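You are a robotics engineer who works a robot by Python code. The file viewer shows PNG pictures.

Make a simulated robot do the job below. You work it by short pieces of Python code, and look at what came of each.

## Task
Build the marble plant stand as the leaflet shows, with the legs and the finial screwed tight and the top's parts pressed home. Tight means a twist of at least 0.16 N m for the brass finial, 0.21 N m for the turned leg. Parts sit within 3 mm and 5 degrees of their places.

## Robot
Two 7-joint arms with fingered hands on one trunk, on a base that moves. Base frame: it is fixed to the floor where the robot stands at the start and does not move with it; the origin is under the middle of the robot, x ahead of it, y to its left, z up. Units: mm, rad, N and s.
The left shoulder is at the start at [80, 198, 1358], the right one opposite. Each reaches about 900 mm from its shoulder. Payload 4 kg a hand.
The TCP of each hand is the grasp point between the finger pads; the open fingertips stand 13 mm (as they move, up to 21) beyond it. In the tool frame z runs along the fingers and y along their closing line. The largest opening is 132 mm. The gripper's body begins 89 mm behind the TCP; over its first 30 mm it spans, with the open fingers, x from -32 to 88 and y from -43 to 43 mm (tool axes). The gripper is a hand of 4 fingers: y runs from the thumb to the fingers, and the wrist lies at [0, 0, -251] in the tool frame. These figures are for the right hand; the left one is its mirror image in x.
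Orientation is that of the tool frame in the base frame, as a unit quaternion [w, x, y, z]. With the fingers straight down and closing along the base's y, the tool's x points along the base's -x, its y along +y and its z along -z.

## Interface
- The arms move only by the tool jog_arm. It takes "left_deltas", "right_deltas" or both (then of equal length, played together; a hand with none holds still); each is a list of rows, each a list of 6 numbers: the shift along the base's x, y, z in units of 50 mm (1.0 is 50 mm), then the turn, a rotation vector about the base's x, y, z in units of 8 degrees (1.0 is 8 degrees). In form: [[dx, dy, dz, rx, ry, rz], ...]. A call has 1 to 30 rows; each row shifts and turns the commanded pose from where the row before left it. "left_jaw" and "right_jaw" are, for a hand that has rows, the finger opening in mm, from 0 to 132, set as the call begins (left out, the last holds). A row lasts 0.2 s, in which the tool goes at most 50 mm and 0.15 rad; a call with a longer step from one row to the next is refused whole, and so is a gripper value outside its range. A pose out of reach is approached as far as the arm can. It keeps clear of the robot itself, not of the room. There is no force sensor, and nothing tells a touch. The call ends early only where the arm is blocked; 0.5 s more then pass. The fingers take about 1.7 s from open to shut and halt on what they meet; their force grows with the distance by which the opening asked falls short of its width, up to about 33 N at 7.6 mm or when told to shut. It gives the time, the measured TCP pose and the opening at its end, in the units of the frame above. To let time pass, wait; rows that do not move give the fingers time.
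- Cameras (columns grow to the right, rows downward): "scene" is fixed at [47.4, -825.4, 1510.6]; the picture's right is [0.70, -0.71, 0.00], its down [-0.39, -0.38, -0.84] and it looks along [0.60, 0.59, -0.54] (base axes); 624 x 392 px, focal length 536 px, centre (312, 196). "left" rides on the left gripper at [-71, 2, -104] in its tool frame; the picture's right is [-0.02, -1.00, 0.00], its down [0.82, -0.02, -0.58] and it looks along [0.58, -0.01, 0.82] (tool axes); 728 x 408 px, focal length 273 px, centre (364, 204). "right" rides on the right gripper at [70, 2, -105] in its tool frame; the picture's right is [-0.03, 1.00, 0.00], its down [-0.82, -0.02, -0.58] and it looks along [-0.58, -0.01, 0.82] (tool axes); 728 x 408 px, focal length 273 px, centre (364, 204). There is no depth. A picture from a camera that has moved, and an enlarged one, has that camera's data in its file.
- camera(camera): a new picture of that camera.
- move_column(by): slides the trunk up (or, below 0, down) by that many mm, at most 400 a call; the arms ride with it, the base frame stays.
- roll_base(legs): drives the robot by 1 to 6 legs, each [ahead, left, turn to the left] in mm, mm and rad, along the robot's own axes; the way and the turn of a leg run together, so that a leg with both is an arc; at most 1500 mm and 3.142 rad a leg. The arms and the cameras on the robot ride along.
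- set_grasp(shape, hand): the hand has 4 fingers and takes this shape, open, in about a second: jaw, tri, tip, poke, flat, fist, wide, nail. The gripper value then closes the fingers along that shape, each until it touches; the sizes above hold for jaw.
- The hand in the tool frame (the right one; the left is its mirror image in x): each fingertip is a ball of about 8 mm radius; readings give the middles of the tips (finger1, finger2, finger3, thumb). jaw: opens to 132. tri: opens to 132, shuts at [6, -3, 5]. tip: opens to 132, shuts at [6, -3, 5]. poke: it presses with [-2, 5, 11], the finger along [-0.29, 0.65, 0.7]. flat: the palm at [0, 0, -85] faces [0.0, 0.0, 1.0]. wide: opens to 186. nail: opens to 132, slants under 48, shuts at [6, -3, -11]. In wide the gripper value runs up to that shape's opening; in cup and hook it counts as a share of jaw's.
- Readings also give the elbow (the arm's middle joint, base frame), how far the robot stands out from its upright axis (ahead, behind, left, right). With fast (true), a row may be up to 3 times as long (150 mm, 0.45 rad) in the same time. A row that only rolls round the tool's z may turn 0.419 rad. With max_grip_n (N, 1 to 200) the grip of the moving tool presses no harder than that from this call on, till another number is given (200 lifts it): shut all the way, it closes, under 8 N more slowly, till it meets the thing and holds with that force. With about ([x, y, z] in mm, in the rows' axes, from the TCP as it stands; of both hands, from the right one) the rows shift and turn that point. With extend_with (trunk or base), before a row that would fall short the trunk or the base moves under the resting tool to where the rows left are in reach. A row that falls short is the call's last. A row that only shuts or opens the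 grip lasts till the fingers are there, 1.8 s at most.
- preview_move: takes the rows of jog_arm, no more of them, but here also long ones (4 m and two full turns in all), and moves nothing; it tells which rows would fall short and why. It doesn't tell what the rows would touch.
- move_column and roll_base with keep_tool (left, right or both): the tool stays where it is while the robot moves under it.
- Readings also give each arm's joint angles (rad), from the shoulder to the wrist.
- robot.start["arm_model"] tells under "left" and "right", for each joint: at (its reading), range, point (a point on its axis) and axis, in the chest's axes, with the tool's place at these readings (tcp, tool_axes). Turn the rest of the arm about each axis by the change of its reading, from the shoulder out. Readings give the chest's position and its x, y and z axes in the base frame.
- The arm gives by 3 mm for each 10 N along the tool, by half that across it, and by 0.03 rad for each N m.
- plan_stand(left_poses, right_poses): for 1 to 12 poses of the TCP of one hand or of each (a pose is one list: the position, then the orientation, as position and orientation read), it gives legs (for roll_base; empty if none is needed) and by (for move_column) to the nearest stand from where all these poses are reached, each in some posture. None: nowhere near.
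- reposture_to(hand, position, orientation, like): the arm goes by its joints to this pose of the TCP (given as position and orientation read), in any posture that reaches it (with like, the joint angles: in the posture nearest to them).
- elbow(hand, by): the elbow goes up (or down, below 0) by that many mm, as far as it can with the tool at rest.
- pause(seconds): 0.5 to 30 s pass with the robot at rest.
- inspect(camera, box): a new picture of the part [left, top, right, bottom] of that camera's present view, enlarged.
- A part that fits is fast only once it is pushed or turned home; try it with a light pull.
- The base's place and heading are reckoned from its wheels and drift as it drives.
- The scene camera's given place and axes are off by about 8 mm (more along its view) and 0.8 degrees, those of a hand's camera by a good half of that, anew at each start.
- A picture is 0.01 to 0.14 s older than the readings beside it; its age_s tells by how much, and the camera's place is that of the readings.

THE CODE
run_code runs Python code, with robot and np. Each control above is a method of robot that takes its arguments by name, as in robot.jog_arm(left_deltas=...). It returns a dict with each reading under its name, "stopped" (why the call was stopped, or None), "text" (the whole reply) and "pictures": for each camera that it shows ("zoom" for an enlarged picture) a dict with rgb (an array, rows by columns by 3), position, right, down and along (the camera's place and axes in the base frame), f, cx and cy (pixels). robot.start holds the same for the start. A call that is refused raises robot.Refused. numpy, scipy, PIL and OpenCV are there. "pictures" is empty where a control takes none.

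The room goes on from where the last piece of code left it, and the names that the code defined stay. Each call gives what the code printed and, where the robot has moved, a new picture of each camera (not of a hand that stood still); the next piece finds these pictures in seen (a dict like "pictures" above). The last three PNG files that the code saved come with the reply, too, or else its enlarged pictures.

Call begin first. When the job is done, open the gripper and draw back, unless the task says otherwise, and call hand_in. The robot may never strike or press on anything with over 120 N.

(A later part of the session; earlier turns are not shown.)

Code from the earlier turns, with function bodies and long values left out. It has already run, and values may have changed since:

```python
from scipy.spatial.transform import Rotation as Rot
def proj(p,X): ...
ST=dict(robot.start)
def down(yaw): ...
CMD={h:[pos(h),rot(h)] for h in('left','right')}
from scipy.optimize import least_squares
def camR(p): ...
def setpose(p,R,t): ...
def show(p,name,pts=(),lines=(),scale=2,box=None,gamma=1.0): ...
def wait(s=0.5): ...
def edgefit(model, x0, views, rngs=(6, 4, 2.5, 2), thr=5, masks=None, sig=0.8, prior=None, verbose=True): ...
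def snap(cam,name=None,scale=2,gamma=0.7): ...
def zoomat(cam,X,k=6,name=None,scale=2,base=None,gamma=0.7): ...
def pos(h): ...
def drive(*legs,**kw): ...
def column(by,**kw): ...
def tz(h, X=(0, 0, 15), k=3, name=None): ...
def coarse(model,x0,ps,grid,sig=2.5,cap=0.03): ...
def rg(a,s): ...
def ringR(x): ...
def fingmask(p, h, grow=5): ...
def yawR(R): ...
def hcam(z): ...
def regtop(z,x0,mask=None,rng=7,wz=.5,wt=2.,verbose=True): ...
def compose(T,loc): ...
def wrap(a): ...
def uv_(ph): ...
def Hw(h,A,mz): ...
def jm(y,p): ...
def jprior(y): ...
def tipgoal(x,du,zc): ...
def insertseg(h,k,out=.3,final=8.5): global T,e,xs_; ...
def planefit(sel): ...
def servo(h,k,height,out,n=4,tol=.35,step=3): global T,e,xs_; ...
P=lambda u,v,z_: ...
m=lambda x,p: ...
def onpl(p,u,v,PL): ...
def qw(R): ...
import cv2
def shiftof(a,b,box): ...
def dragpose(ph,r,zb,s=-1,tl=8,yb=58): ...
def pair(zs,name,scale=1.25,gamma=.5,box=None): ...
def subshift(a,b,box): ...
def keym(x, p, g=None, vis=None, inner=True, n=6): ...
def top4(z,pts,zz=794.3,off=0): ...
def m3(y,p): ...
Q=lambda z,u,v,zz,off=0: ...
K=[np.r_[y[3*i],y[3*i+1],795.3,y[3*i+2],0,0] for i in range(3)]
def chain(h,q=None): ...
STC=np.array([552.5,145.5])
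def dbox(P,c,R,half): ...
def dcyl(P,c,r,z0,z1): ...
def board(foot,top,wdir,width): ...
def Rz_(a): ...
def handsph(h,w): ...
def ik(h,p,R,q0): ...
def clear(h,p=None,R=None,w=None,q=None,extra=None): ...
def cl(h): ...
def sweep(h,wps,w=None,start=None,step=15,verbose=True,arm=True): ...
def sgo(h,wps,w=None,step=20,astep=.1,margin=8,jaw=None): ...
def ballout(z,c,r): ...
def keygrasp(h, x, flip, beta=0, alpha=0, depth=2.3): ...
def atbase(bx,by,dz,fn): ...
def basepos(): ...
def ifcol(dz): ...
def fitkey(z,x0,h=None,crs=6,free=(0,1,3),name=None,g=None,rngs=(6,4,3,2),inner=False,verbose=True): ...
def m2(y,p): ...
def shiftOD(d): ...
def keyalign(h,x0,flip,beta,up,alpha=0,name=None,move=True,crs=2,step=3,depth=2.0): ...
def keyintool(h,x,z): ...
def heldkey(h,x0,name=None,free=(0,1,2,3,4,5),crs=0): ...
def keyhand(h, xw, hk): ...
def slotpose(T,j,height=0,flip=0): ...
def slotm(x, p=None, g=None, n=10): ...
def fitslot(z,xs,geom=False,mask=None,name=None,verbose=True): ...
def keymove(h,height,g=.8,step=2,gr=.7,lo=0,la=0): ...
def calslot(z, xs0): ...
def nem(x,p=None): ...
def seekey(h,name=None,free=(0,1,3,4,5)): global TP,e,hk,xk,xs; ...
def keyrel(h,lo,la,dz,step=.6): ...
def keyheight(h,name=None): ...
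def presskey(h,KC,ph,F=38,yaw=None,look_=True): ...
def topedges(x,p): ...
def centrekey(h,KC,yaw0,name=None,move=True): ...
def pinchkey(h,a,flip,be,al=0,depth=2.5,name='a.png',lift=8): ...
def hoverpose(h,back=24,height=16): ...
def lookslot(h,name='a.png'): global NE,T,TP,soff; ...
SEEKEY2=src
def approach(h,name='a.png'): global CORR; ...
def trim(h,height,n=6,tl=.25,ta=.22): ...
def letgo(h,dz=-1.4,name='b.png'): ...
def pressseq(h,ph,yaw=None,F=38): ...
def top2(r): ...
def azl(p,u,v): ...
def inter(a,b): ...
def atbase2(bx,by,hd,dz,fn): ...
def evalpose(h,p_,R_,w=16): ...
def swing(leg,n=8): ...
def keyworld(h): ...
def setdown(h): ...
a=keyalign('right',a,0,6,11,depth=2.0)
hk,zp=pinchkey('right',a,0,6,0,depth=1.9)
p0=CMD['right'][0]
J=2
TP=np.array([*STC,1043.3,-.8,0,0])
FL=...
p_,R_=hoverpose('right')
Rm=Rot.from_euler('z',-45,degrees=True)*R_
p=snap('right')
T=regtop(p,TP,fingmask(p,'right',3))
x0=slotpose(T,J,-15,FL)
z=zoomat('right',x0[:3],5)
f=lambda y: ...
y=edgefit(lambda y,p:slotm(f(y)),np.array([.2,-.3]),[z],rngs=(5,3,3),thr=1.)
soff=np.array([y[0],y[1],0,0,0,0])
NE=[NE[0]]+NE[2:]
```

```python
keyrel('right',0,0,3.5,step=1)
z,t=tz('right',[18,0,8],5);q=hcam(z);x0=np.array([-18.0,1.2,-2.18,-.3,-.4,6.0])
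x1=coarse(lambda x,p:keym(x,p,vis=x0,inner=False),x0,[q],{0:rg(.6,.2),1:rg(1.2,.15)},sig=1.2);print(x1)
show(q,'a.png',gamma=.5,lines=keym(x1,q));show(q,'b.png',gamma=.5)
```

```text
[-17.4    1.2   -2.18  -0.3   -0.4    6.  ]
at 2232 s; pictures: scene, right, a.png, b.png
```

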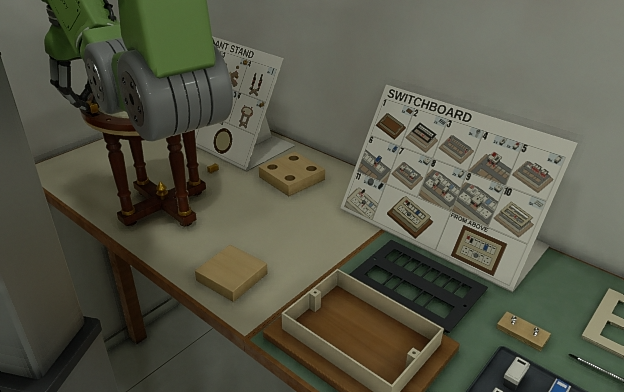

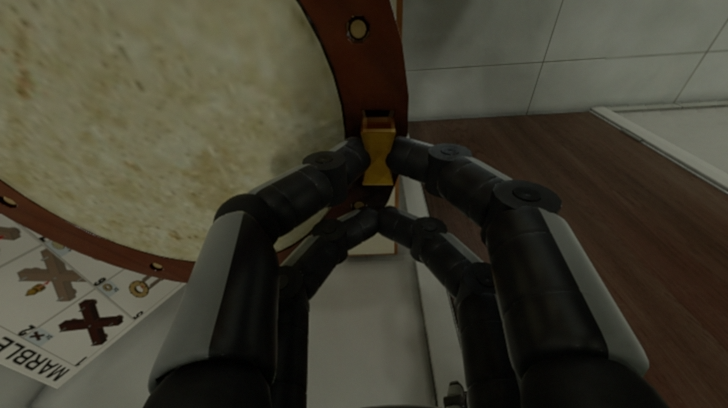

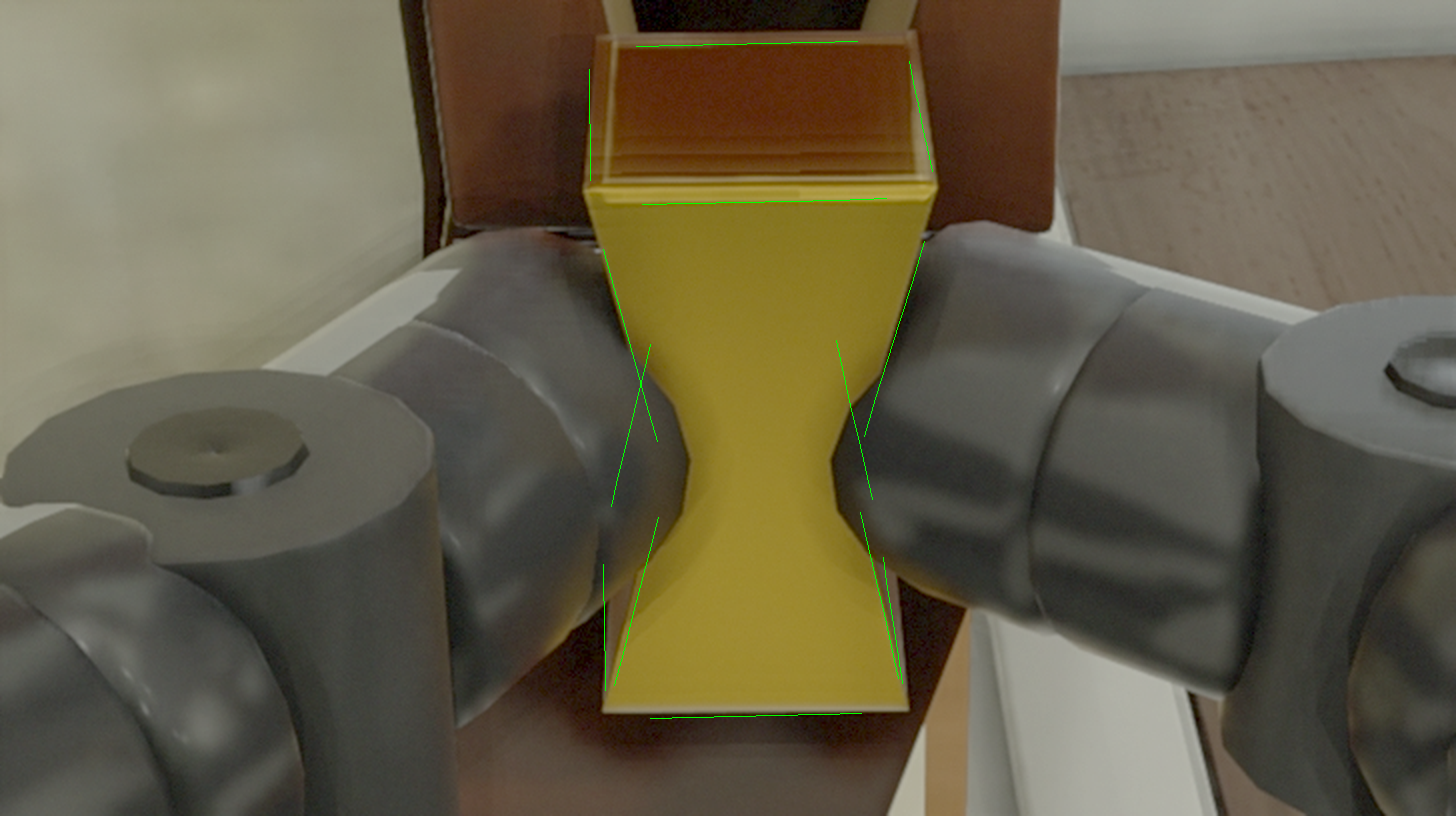

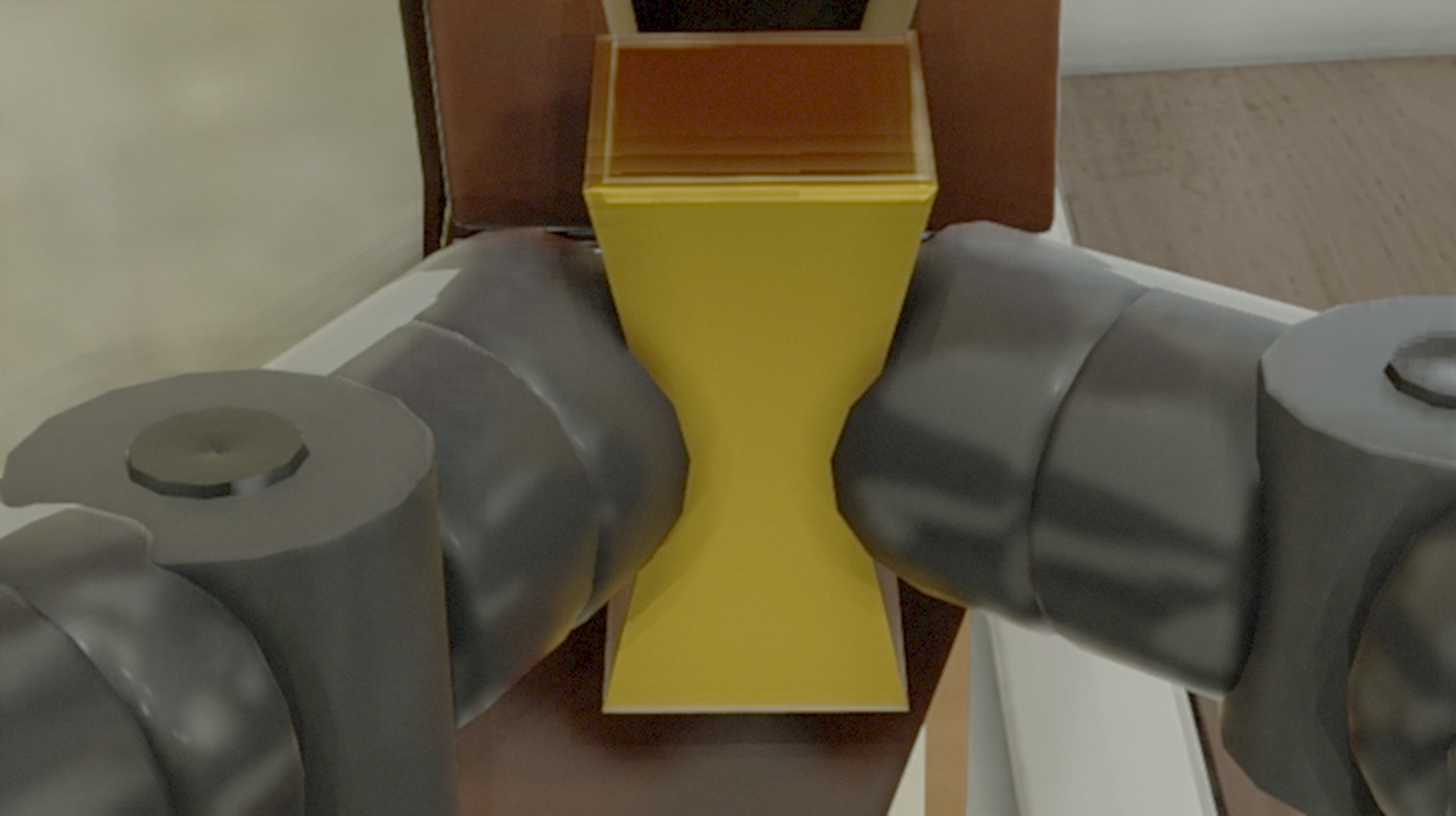

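```python
def keypnp(q,uv,x0,zfree=False):
    uv=np.array(uv)/2.;x0=np.array(x0,float);c=ringR(x0).T@(q['position']-x0[:3]);sn=np.sign(c[0]);sl=np.sign((ringR(x0).T@q['right'])[1])
    V=np.array([[13*sn,-7*sl,-15],[13*sn,7*sl,-15],[13*sn,-7*sl,0],[13*sn,7*sl,0],[-13*sn,-7*sl,0],[-13*sn,7*sl,0]],float)
    r=least_squares(lambda x:np.r_[(proj(q,x[:3]+V@ringR(x).T)-uv).ravel(),(x[2]-x0[2])*(0.01 if zfree else 20)],x0);print(r.x.round(2),np.abs(r.fun).max().round(2));return r.x
UV=[(597,35),(917,31),(583,188),(938,184),(603,713),(908,711)]
keypnp(q,UV,x0,True);hk=keypnp(q,UV,x0)
exec(SEEKEY2.replace("hk,_=heldkey(h,hk,free=free);","hk=trackkey(h);"))
def setref(h):
    global KREF
    z,t=tz(h,[18 if h=='right' else -18,0,8],5);KREF=(z,hk.copy())
def trackkey(h):
    # shift of the key's top against the reference picture (fingers and key move together)
    z,t=tz(h,[18 if h=='right' else -18,0,8],5);q=hcam(z);x=KREF[1].copy();sh=[]
    for sx_ in(-13,13):
        c=proj(q,x[:3]+ringR(x)@[sx_*.93,0,0]).astype(int);box=(c[0]-95,c[1]-22,c[0]+95,c[1]+22)
        A=cv2.GaussianBlur(KREF[0]['rgb'][...,1].astype(np.float32),(0,0),1);B=cv2.GaussianBlur(z['rgb'][...,1].astype(np.float32),(0,0),1);l,t_,r,b=box
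        m=cv2.matchTemplate(B[t_-14:b+14,l-14:r+14],A[t_:b,l:r],cv2.TM_CCOEFF_NORMED);i,j=np.unravel_index(m.argmax(),m.shape);i=int(np.clip(i,1,27));j=int(np.clip(j,1,27))
        sh.append([j-14+.5*(m[i,j-1]-m[i,j+1])/(m[i,j-1]-2*m[i,j]+m[i,j+1]),i-14+.5*(m[i-1,j]-m[i+1,j])/(m[i-1,j]-2*m[i,j]+m[i+1,j])])
    sh=np.array(sh);V=np.array([[-13,0,0],[13,0,0.]]);uv=proj(q,x[:3]+V@ringR(x).T)+sh
    def full(y): a=x.copy();a[[0,1,3]]=y;return a
    r=least_squares(lambda y:(proj(q,full(y)[:3]+V@ringR(full(y)).T)-uv).ravel(),x[[0,1,3]]);print('shift',sh.round(1).tolist(),end=' ');return full(r.x)
setref('right');CORR=np.zeros(4)
seekey('right');keymove('right',3.5,gr=1);seekey('right');keymove('right',2.5,g=.6,step=1);seekey('right','a.png')
```

```text
[-18.4    1.04  -1.06  -0.13   1.96   5.15] 0.66
[-17.96   1.09  -2.15  -0.14   1.97   4.95] 1.84
shift [[0.0, -0.0], [-0.0, 0.0]] hk [-17.96   1.09  -2.15  -0.14   1.97   4.95] corr [-0.1  -0.03  0.   -0.15] | e long 0.50 lat 0.28 h 5.60 yaw 2.00 roll 0.81 pitch 0.86 | dz -1.3
shift [[-0.0, 0.0], [-0.20000000298023224, 0.10000000149011612]] hk [-17.95   1.08  -2.15  -0.17   1.97   4.95] corr [-0.19  0.07  0.    0.11] | e long -0.41 lat -0.85 h 3.52 yaw -0.21 roll 0.31 pitch 0.33 | dz -0.9
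shift [[3.5999999046325684, 0.20000000298023224], [2.700000047683716, 0.5]] hk [-17.92   1.36  -2.15  -0.23   1.97   4.95] corr [-0.19  0.05  0.    0.01] | e long -0.73 lat -0.48 h 2.70 yaw -0.17 roll 0.28 pitch 0.37 | dz -0.7
at 2234 s; pictures: scene, a.png
```

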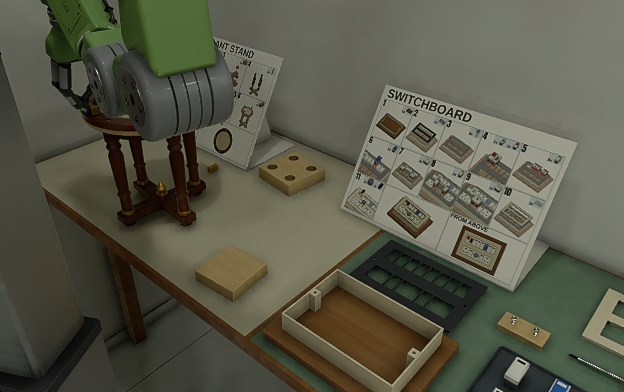

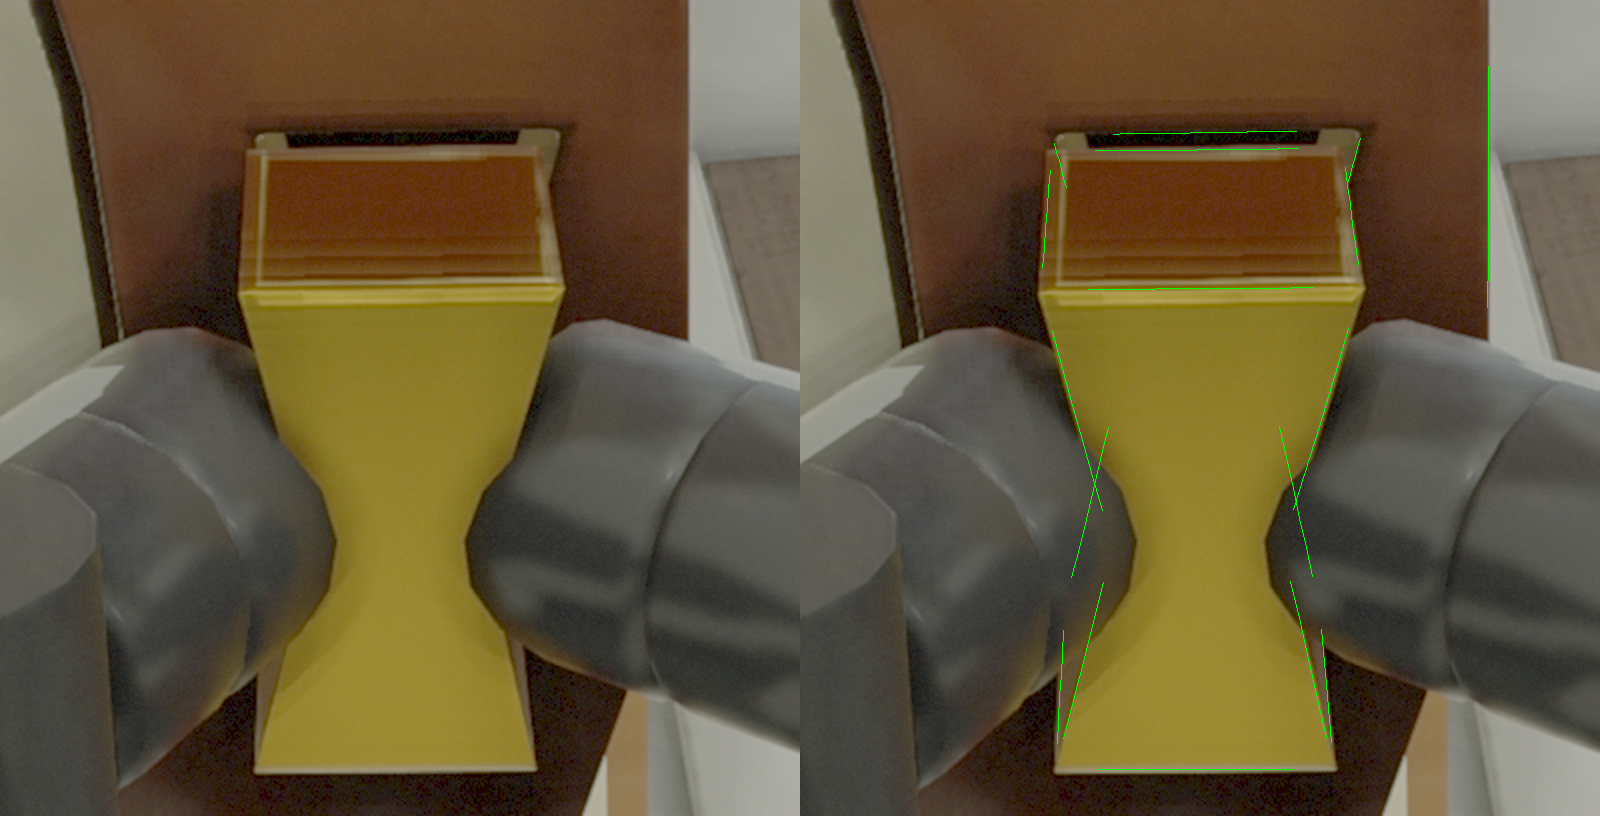

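```python
print(trim('right',1.3,n=8));seekey('right','a.png',low=True)
```

```text
shift [[3.700000047683716, 0.20000000298023224], [2.799999952316284, 0.5]] hk [-17.92   1.36  -2.15  -0.22   1.97   4.95] corr [-0.2   0.07  0.    0.14] | e long -0.22 lat 0.70 h 1.34 yaw -0.30 roll 0.30 pitch 0.35 | dz -0.5
shift [[3.700000047683716, 0.20000000298023224], [2.799999952316284, 0.5]] hk [-17.92   1.36  -2.15  -0.22   1.97   4.95] corr [0.   0.09 0.   0.  ] | e long 0.00 lat 0.33 h 1.64 yaw -0.29 roll 0.29 pitch 0.36 | dz -0.3
shift [[3.700000047683716, 0.20000000298023224], [2.700000047683716, 0.5]] hk [-17.92   1.36  -2.15  -0.24   1.97   4.95] corr [0.   0.07 0.   0.  ] | e long 0.15 lat 0.01 h 0.85 yaw -0.31 roll 0.30 pitch 0.34 | dz -1.9
True
shift [[3.700000047683716, 0.20000000298023224], [2.799999952316284, 0.5]] hk [-17.92   1.36  -2.15  -0.23   1.97   4.95] corr [0.   0.03 0.   0.  ] | e long 0.16 lat 0.02 h 0.80 yaw -0.31 roll 0.28 pitch 0.36 | dz -1.9
at 2238 s; pictures: scene, a.png
```

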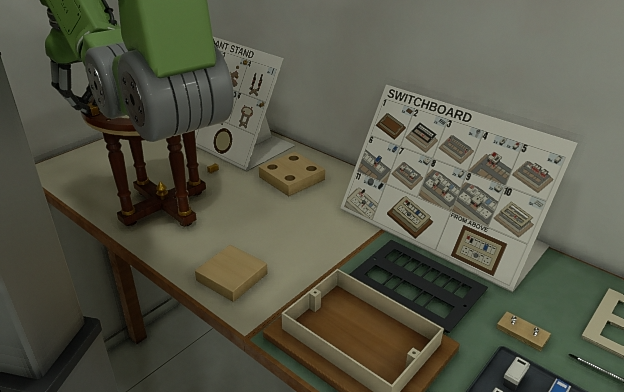

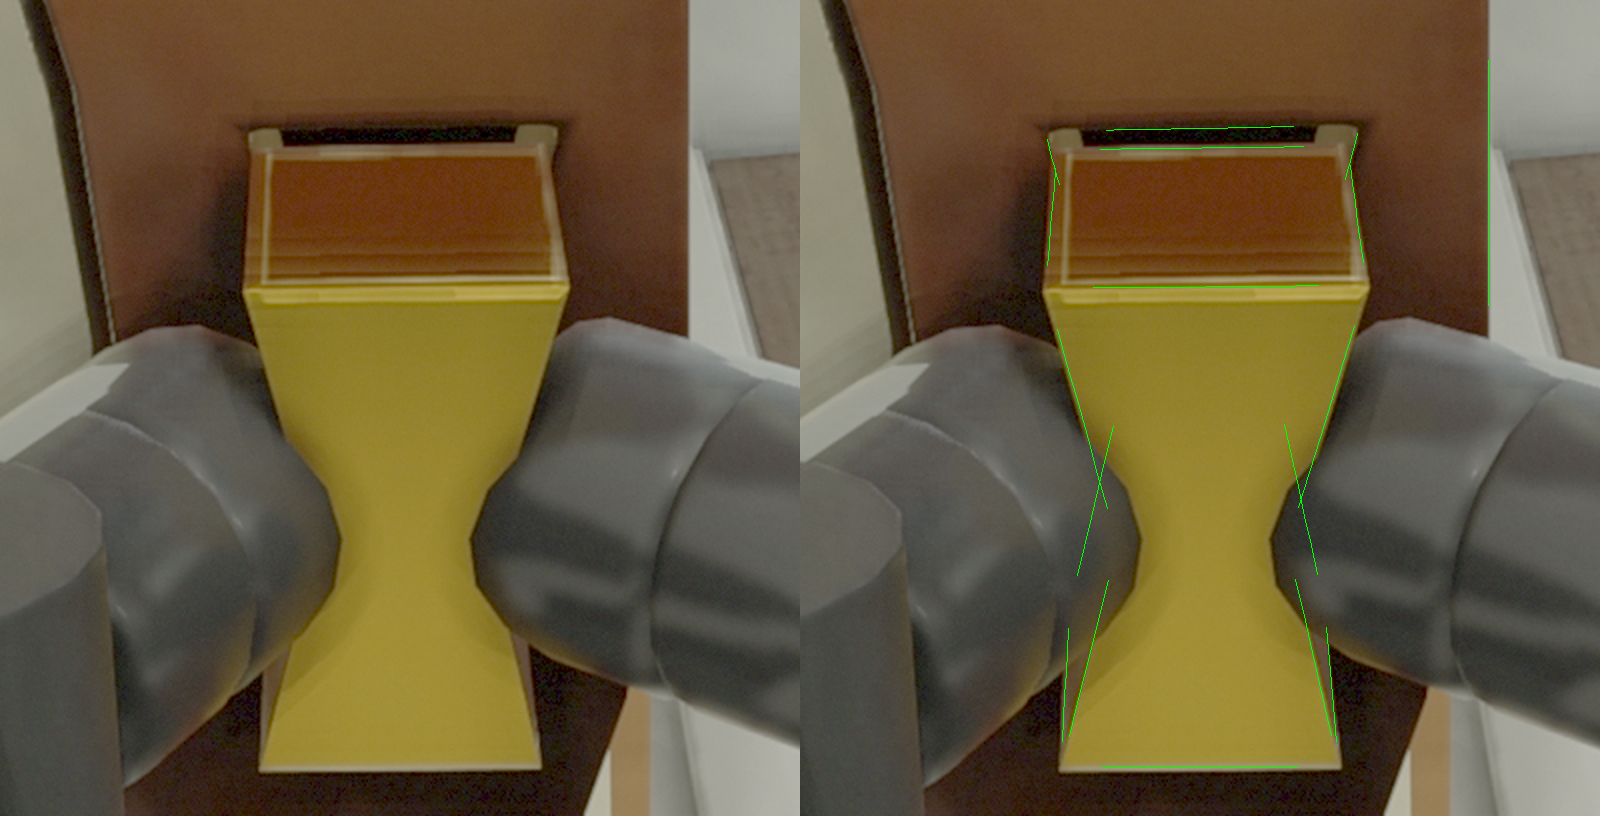

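```python
keyrel('right',-0.05,0,-2.6);seekey('right','a.png',low=True)
```

```text
shift [[5.5, 5.599999904632568], [3.5999999046325684, 1.0]] hk [-17.61   1.48  -2.15  -0.37   1.97   4.95] corr [0.   0.03 0.   0.  ] | e long 0.62 lat -0.08 h -1.45 yaw -0.44 roll 0.31 pitch 0.33 | dz -1.2
at 2240 s; pictures: scene, a.png
```

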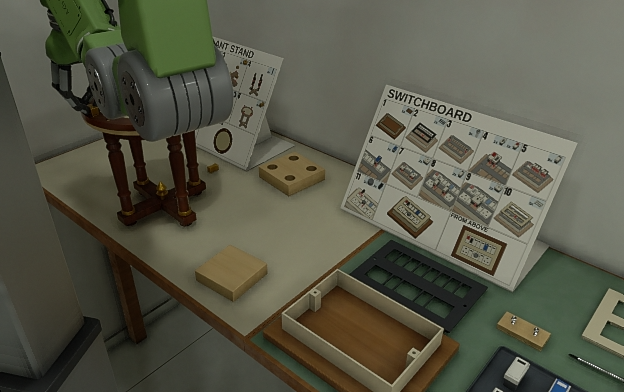

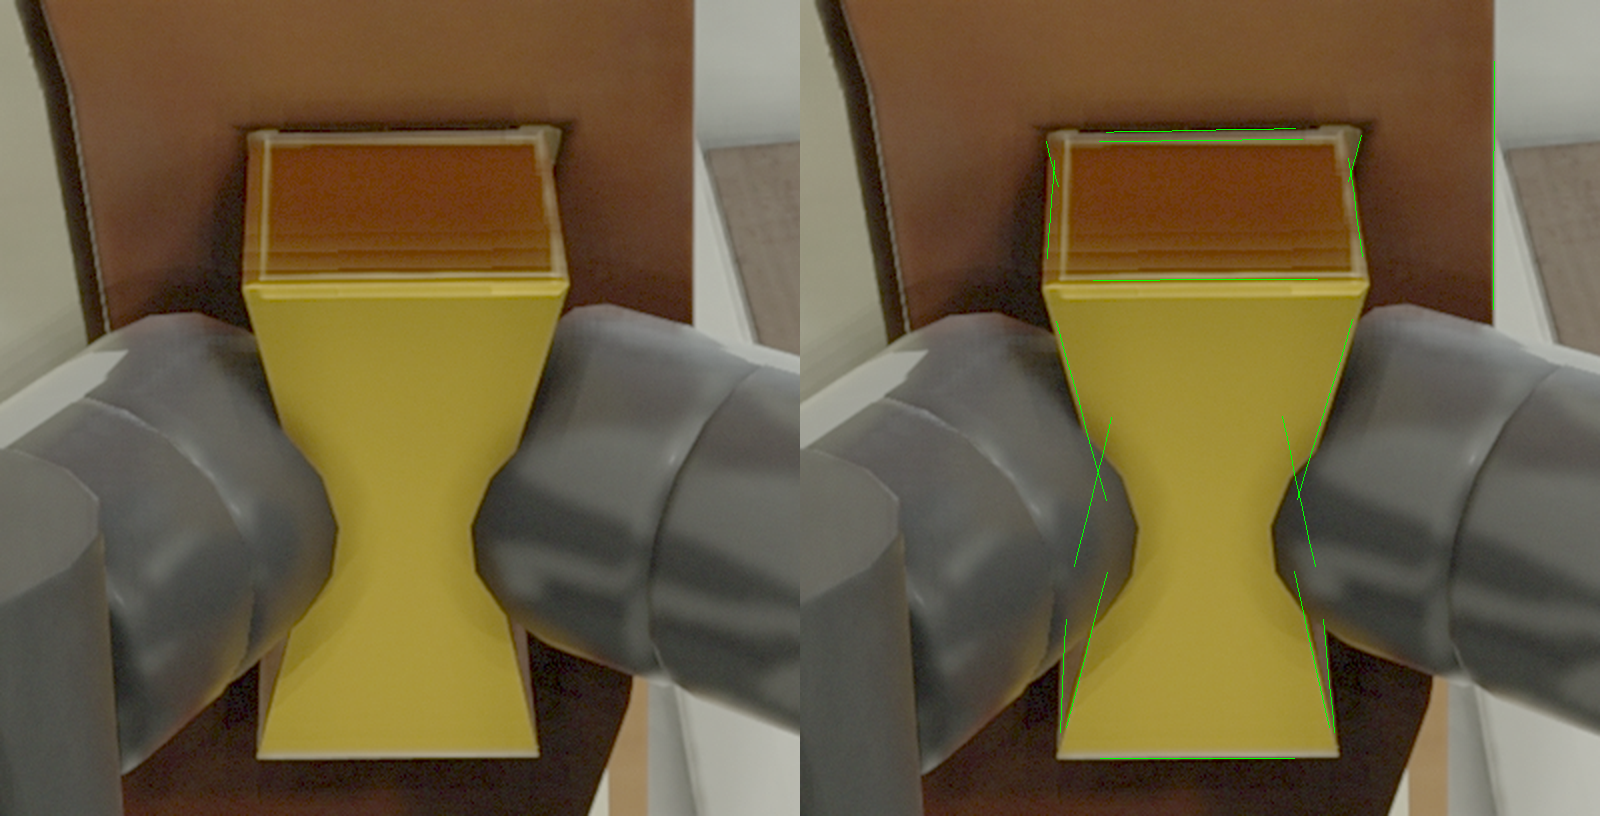

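```python
keyrel('right',0.1,0.35,-0.4);seekey('right','a.png',low=True)
```

```text
shift [[4.199999809265137, 6.199999809265137], [2.299999952316284, 0.8999999761581421]] hk [-17.59   1.36  -2.15  -0.41   1.97   4.95] corr [0.   0.08 0.   0.  ] | e long 0.99 lat 0.48 h -1.93 yaw -0.47 roll 0.26 pitch 0.37 | dz -1.3
at 2241 s; pictures: scene, a.png
```

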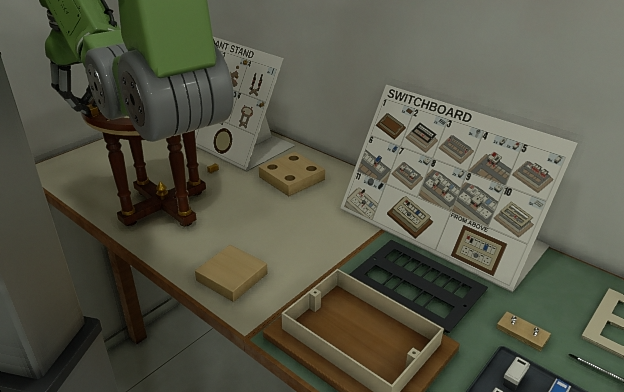

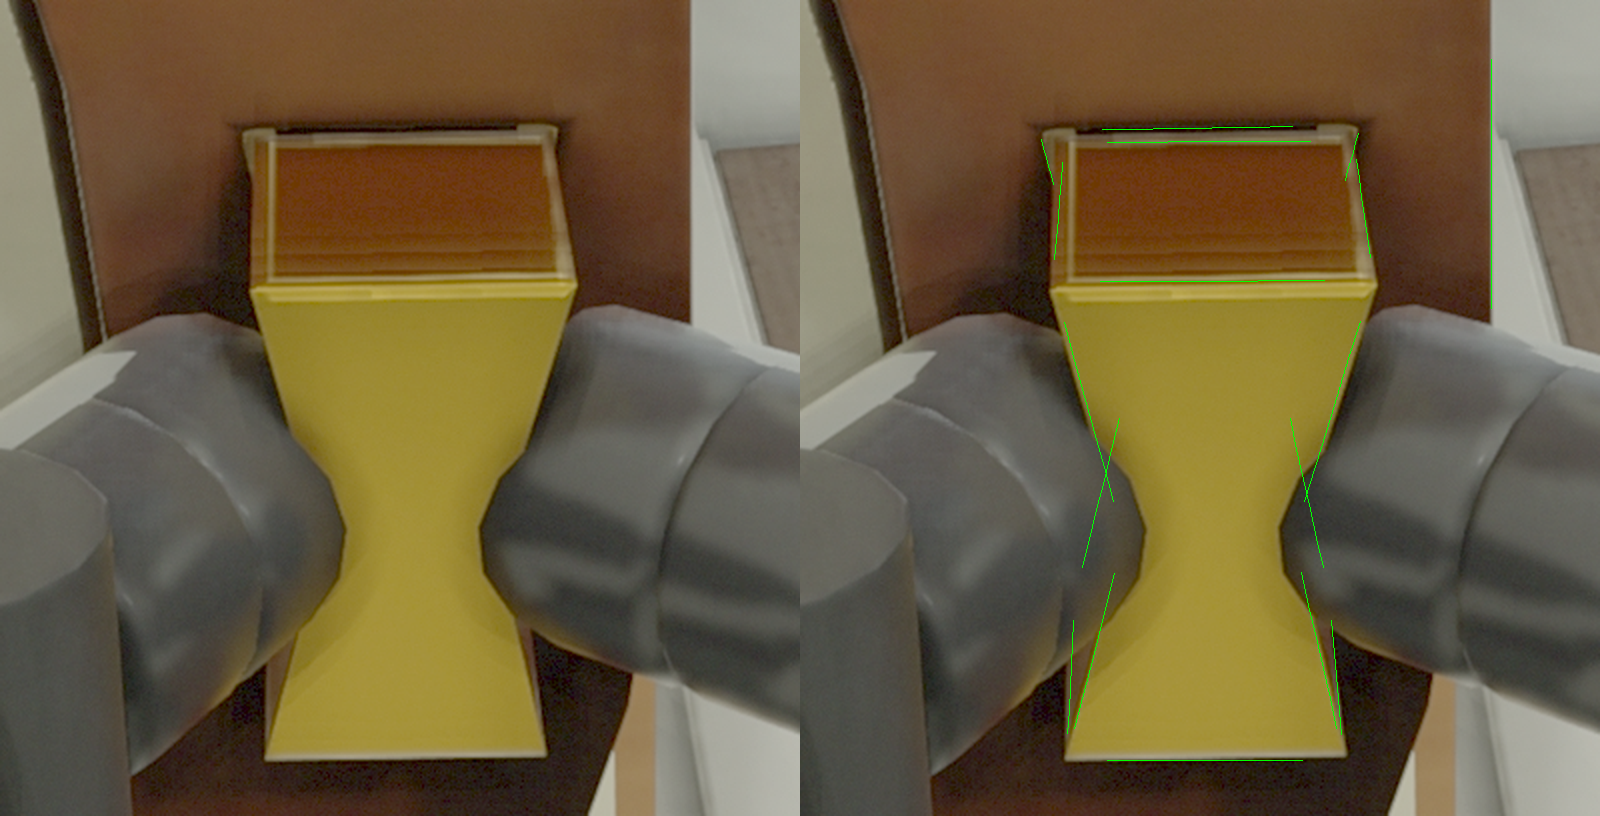

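```python
keyrel('right',0,0,-1.0);seekey('right','a.png',low=True)
```

```text
shift [[4.900000095367432, 0.8999999761581421], [3.9000000953674316, 0.8999999761581421]] hk [-17.87   1.47  -2.15  -0.21   1.97   4.95] corr [0.   0.03 0.   0.  ] | e long 0.75 lat 0.43 h -2.52 yaw -0.26 roll 0.02 pitch 0.19 | dz -0.8
at 2242 s; pictures: scene, a.png
```

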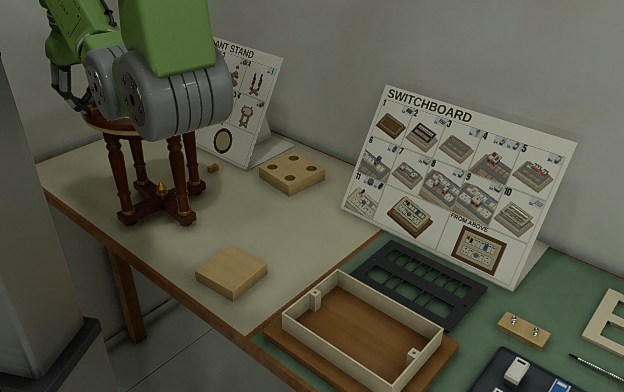

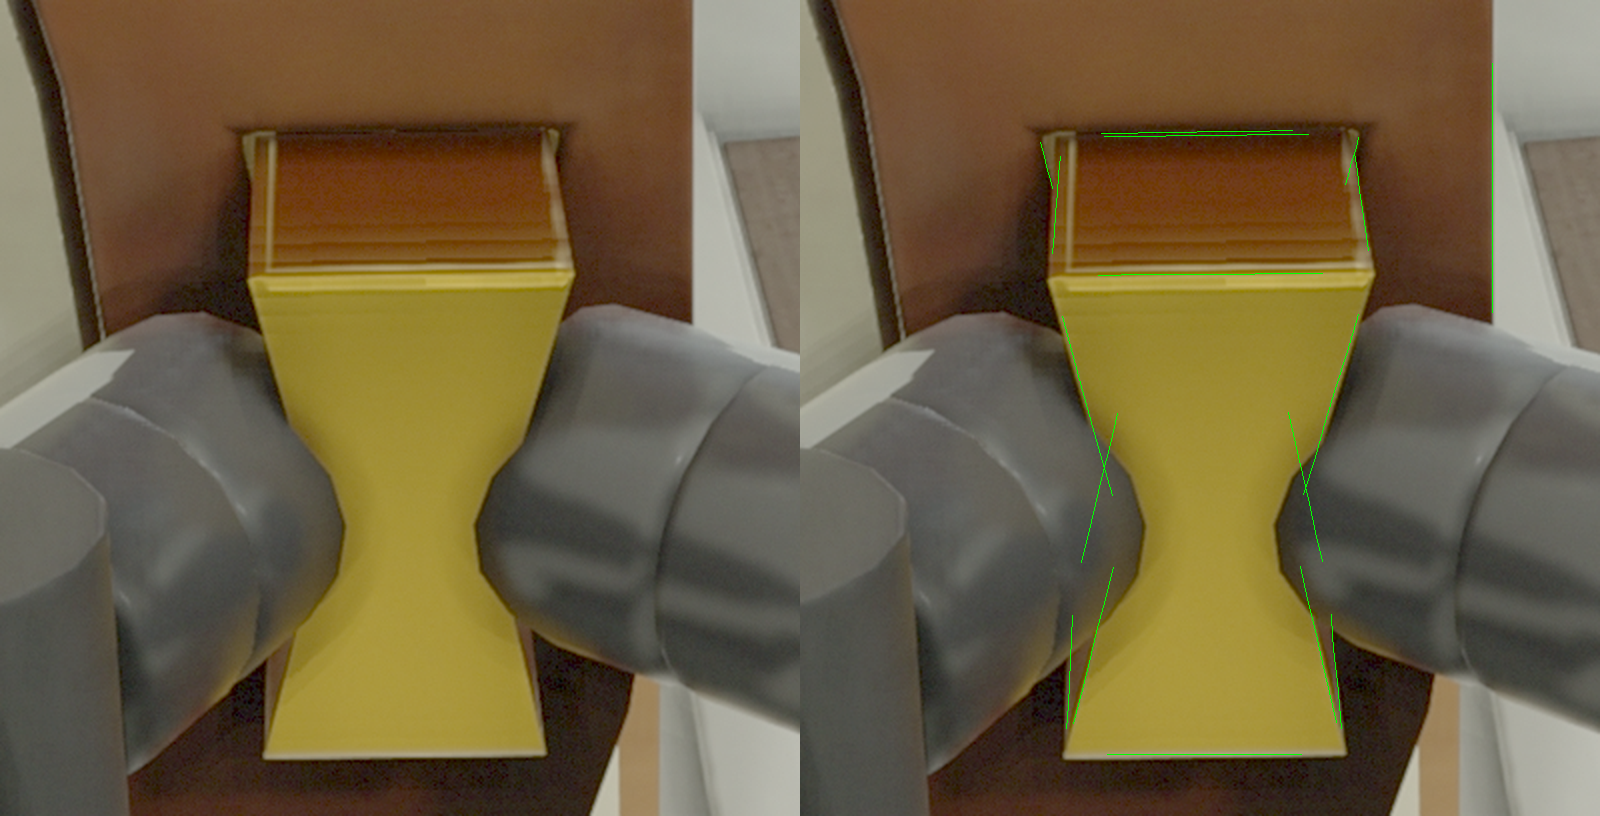

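```python
letgo('right',-0.5)
```

```text
shift [[4.599999904632568, 1.100000023841858], [3.9000000953674316, 1.2999999523162842]] hk [-17.84   1.45  -2.15  -0.16   1.97   4.95] corr [0.   0.11 0.   0.  ] | e long 0.78 lat 0.37 h -2.63 yaw -0.21 roll 0.07 pitch 0.20 | dz -1.1
at 2247 s; pictures: scene, right, b.png
```

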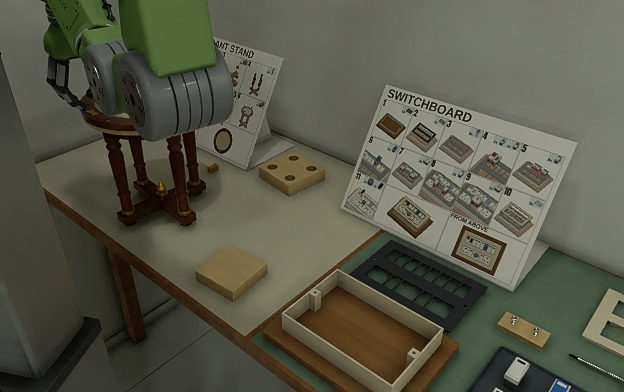

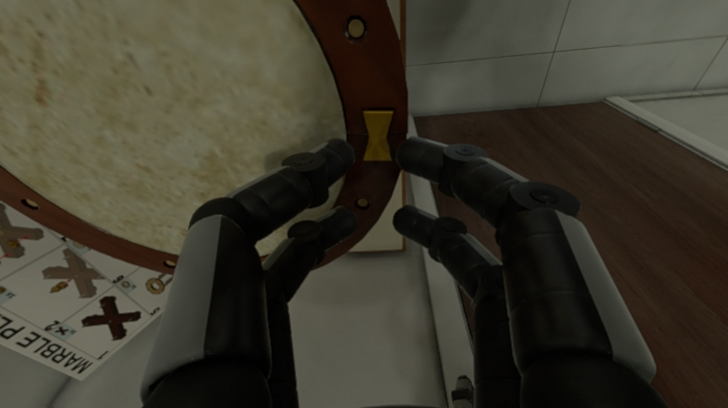

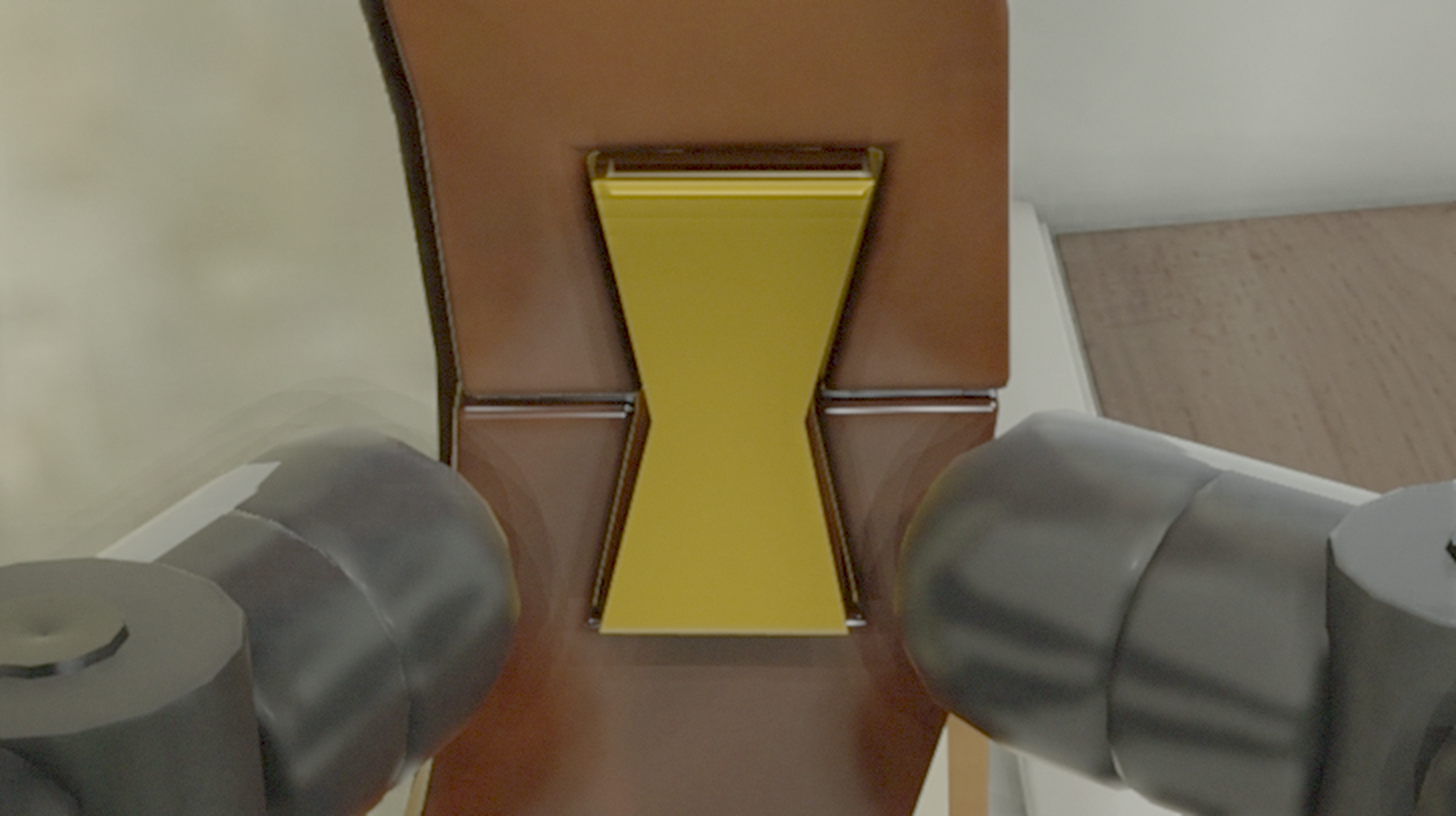

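```python
pressseq('right',179.2)
```

```text
sweep [(9.5, 'top', 'finger', [423.0, 150.0, 1082.0]), (57.5, 'legs', 'finger', [423.0, 150.0, 1082.0]), (256.5, 'cross', 'finger', [423.0, 150.0, 1082.0])] ikerr 0.0
every row is in reach
right pos [ 421.57  153.08 1081.8 ] err [-1.07  2.84 -0.2 ] rerr [-0.11 -0.   -0.33] w 18.4 q [-0.88 -0.17  1.39  0.76  2.05  2.62  1.93]
right clear [(9.3, 'top', 'finger'), (57.3, 'legs', 'finger'), (256.3, 'cross', 'finger'), (346.2, 'mblock', 'finger')]
key vs pair [-0.89  0.25  0.  ]
key vs pair [ 0.23 -0.27  0.  ]
right press [(np.float64(3.0), np.float64(1073.1), 11), (np.float64(6.0), np.float64(1072.9), 20), (np.float64(9.0), np.float64(1072.2), 28), (np.float64(12.0), np.float64(1071.9), 37), (np.float64(13.5), np.float64(1071.9), 42)] [ 420.7   151.37 1071.9 ] [[18.0, 7.0, 6.0], [-16.0, 5.0, 4.0], [-18.0, -4.0, 4.0], [19.0, -2.0, 4.0]]
key vs pair [0.64 0.54 0.  ]
at 2267 s; pictures: scene, right, a.png
```

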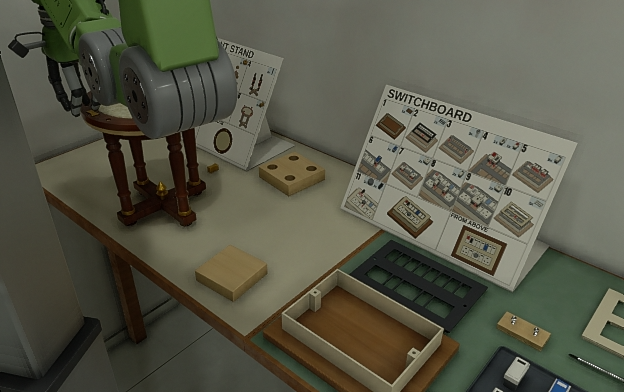

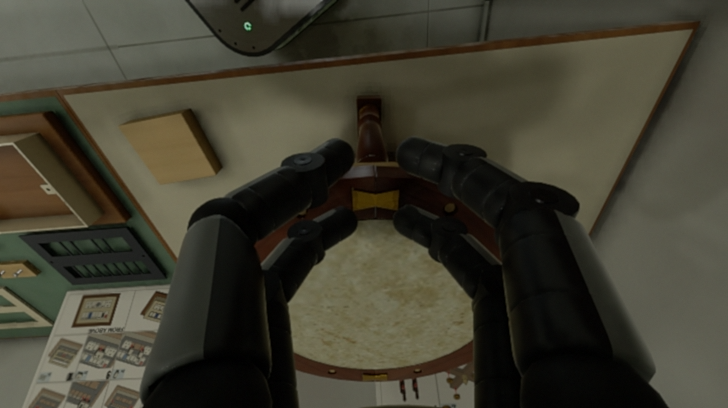

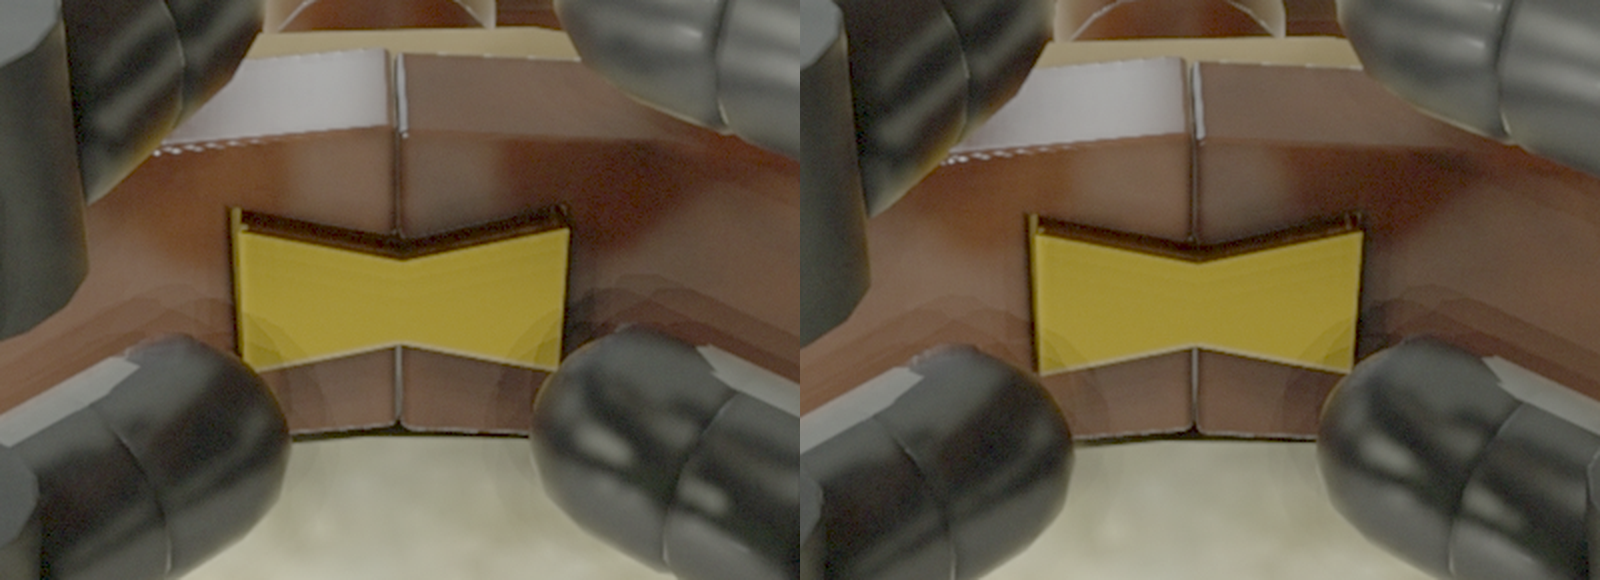

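```python
shiftOD(np.r_[TP[:2]-STC,0]);TP[:2]=STC
import time;t0=time.time();res=[]
for h,fl,be,al in[('left',0,4,3),('left',0,8,3),('left',0,3,10),('left',1,-3,3),('left',1,0,10),('right',1,6,-3),('right',1,4,-10)]:
    p_,R_=keygrasp(h,K[0],fl,be,al,3.0)
    opts=[(150,200,0,-60),(200,200,0,0),(200,200,0,-50),(250,200,0,0),(150,240,-20,0),(200,240,-20,0),(275,240,-20,0),(275,240,-35,0)] if h=='left' else [(300,-90,31,0),(300,-90,31,-60),(320,-90,45,0),(320,-150,45,-30),(320,-150,45,-90)]
    L=[]
    for o in opts:
        r=atbase2(*o,lambda:evalpose(h,p_,R_,18));L.append((r[1][0][0] if r[0]<2 else -99,o,r[1][:3],r[2][1:6]))
    L.sort(key=lambda t:-t[0]);print(h,fl,be,al);[print('   ',l[1:]) for l in L[:2]]
print(time.time()-t0)
```

```text
left 0 4 3
    ((200, 200, 0, 0), [(-20.8, 'top', 'forearm'), (4.4, 'cross', 'finger'), (8.5, 'legs', 'finger')], array([0.45, 0.3 , 0.49, 2.77, 1.53]))
    ((275, 240, -20, 0), [(-21.7, 'top', 'forearm'), (4.4, 'cross', 'finger'), (8.5, 'legs', 'finger')], array([-0.2 ,  0.65,  0.97,  2.69,  1.74]))
left 0 8 3
    ((200, 200, 0, 0), [(-7.6, 'top', 'forearm'), (5.5, 'cross', 'finger'), (11.9, 'legs', 'finger')], array([0.61, 0.15, 0.4 , 2.8 , 1.53]))
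    ((150, 240, -20, 0), [(-10.0, 'top', 'forearm'), (5.5, 'cross', 'finger'), (11.9, 'legs', 'finger')], array([0.49, 0.26, 0.45, 2.78, 1.58]))
left 0 3 10
    ((275, 240, -20, 0), [(-6.4, 'top', 'forearm'), (5.3, 'cross', 'finger'), (10.3, 'legs', 'finger')], array([-0.26,  0.63,  1.05,  2.82,  1.67]))
    ((200, 240, -20, 0), [(-14.0, 'top', 'forearm'), (5.3, 'cross', 'finger'), (10.3, 'legs', 'finger')], array([0.02, 0.54, 0.79, 2.85, 1.62]))
left 1 -3 3
    ((200, 200, 0, 0), [(5.9, 'top', 'forearm'), (9.7, 'leaf1', 'finger'), (23.0, 'legs', 'cam')], array([ 0.87, -0.14,  0.35,  2.85,  1.3 ]))
    ((150, 240, -20, 0), [(-3.1, 'top', 'forearm'), (9.7, 'leaf1', 'finger'), (23.0, 'legs', 'cam')], array([0.65, 0.05, 0.47, 2.8 , 1.44]))
left 1 0 10
    ((275, 240, -20, 0), [(-0.1, 'top', 'forearm'), (9.6, 'leaf1', 'finger'), (31.4, 'legs', 'forearm')], array([-0.12,  0.47,  1.09,  2.81,  1.64]))
    ((200, 240, -20, 0), [(-7.2, 'top', 'forearm'), (9.6, 'leaf1', 'finger'), (34.5, 'legs', 'cam')], array([0.17, 0.37, 0.82, 2.85, 1.56]))
right 1 6 -3
    ((300, -90, 31, 0), [(-19.9, 'top', 'forearm'), (4.3, 'cross', 'finger'), (8.8, 'legs', 'finger')], array([0.46, 0.27, 0.52, 2.83, 1.5 ]))
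    ((320, -150, 45, -30), [(-22.5, 'top', 'forearm'), (4.3, 'cross', 'finger'), (8.8, 'legs', 'finger')], array([0.29, 0.44, 0.65, 2.76, 1.66]))
right 1 4 -10
    ((320, -150, 45, -30), [(-20.6, 'top', 'forearm'), (3.4, 'cross', 'finger'), (4.2, 'legs', 'palm')], array([0.13, 0.51, 0.8 , 2.83, 1.57]))
    ((320, -150, 45, -90), [(-20.6, 'top', 'forearm'), (2.8, 'legs', 'forearm'), (3.4, 'cross', 'finger')], array([0.04, 0.65, 0.92, 2.72, 1.8 ]))
9.426045417785645
at 2267 s; pictures: none, as the robot has not moved
```

```python
PAIR=18
def keygrasp(h,x,flip,beta=0,alpha=0,depth=2.3):
    sx=1 if h=='right' else -1;yaw=x[3]+(180 if flip else 0)
    R=Rot.from_euler('x',-alpha,degrees=True)*down(yaw)*Rot.from_euler('y',-sx*beta,degrees=True)
    return np.array(x[:3])-[0,0,depth]-R.apply([sx*PAIR,0,5]),R
PAIR=-18
for h,fl,be,al in[('right',0,-20,0),('right',0,-25,0),('right',0,-30,0),('left',1,-20,0),('left',1,-25,0),('left',1,-30,0)]:
    p_,R_=keygrasp(h,K[0],fl,be,al,3.0)
    opts=[(275,150,0,-40),(275,150,0,-80),(275,200,0,-50),(320,150,0,0),(320,150,0,-40)] if h=='left' else [(300,-90,31,-70),(300,-90,31,-110),(310,-60,31,-40),(310,-60,31,-80),(320,-20,31,-30),(320,-20,31,0)]
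    L=[]
    for o in opts:
        r=atbase2(*o,lambda:evalpose(h,p_,R_,18));L.append((r[1][0][0]+.1*r[1][1][0]+.01*r[1][2][0] if r[0]<2 else -99,o,r[0],r[1][:4],r[2][1:6]))
    L.sort(key=lambda t:-t[0]);print(h,fl,be,al);[print('   ',l[1:]) for l in L[:2]]
```

```text
right 0 -20 0
    ((320, -20, 31, 0), 0.0, [(1.0, 'top', 'forearm'), (9.9, 'cross', 'finger'), (17.5, 'legs', 'finger'), (42.1, 'leaf1', 'finger')], array([0.35, 0.36, 0.53, 2.84, 1.79]))
    ((300, -90, 31, -70), 0.0, [(-1.8, 'top', 'forearm'), (9.9, 'cross', 'finger'), (17.5, 'legs', 'finger'), (42.1, 'leaf1', 'finger')], array([0.62, 0.27, 0.43, 2.81, 1.88]))
right 0 -25 0
    ((300, -90, 31, -70), 0.5, [(12.5, 'top', 'forearm'), (12.7, 'cross', 'finger'), (19.5, 'legs', 'finger'), (37.5, 'leaf1', 'wrist')], array([ 0.88, -0.11,  0.5 ,  2.86,  1.89]))
    ((310, -60, 31, -40), 0.0, [(11.2, 'top', 'forearm'), (12.7, 'cross', 'finger'), (19.5, 'legs', 'finger'), (37.5, 'leaf1', 'wrist')], array([0.66, 0.11, 0.48, 2.86, 1.88]))
right 0 -30 0
    ((300, -90, 31, -110), 0.0, [(15.0, 'cross', 'finger'), (15.2, 'leaf1', 'wrist'), (15.6, 'top', 'forearm'), (21.6, 'legs', 'finger')], array([0.83, 0.12, 0.34, 2.84, 2.03]))
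    ((320, -20, 31, -30), 0.0, [(14.5, 'top', 'forearm'), (15.0, 'cross', 'finger'), (15.2, 'leaf1', 'wrist'), (21.6, 'legs', 'finger')], array([0.52, 0.27, 0.41, 2.86, 1.95]))
left 1 -20 0
    ((275, 200, 0, -50), 0.0, [(-20.3, 'top', 'forearm'), (9.9, 'cross', 'finger'), (17.5, 'legs', 'finger'), (42.1, 'leaf1', 'finger')], array([0.37, 0.31, 0.74, 2.52, 2.17]))
    ((320, 150, 0, 0), 0.0, [(-21.3, 'top', 'forearm'), (9.9, 'cross', 'finger'), (17.5, 'legs', 'finger'), (42.1, 'leaf1', 'finger')], array([0.16, 0.36, 0.85, 2.55, 2.08]))
left 1 -25 0
    ((275, 200, 0, -50), 0.0, [(-8.9, 'top', 'forearm'), (12.7, 'cross', 'finger'), (19.5, 'legs', 'finger'), (37.5, 'leaf1', 'wrist')], array([0.51, 0.22, 0.61, 2.55, 2.17]))
    ((320, 150, 0, 0), 0.0, [(-10.7, 'top', 'forearm'), (12.7, 'cross', 'finger'), (19.5, 'legs', 'finger'), (37.5, 'leaf1', 'wrist')], array([0.28, 0.29, 0.73, 2.56, 2.12]))
left 1 -30 0
    ((275, 200, 0, -50), 0.0, [(11.2, 'top', 'forearm'), (15.0, 'cross', 'finger'), (15.2, 'leaf1', 'wrist'), (21.6, 'legs', 'finger')], array([0.74, 0.03, 0.44, 2.61, 2.1 ]))
    ((320, 150, 0, 0), 0.0, [(3.8, 'top', 'forearm'), (15.0, 'cross', 'finger'), (15.2, 'leaf1', 'wrist'), (21.6, 'legs', 'finger')], array([0.43, 0.19, 0.58, 2.58, 2.11]))
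at 2267 s; pictures: none, as the robot has not moved
```

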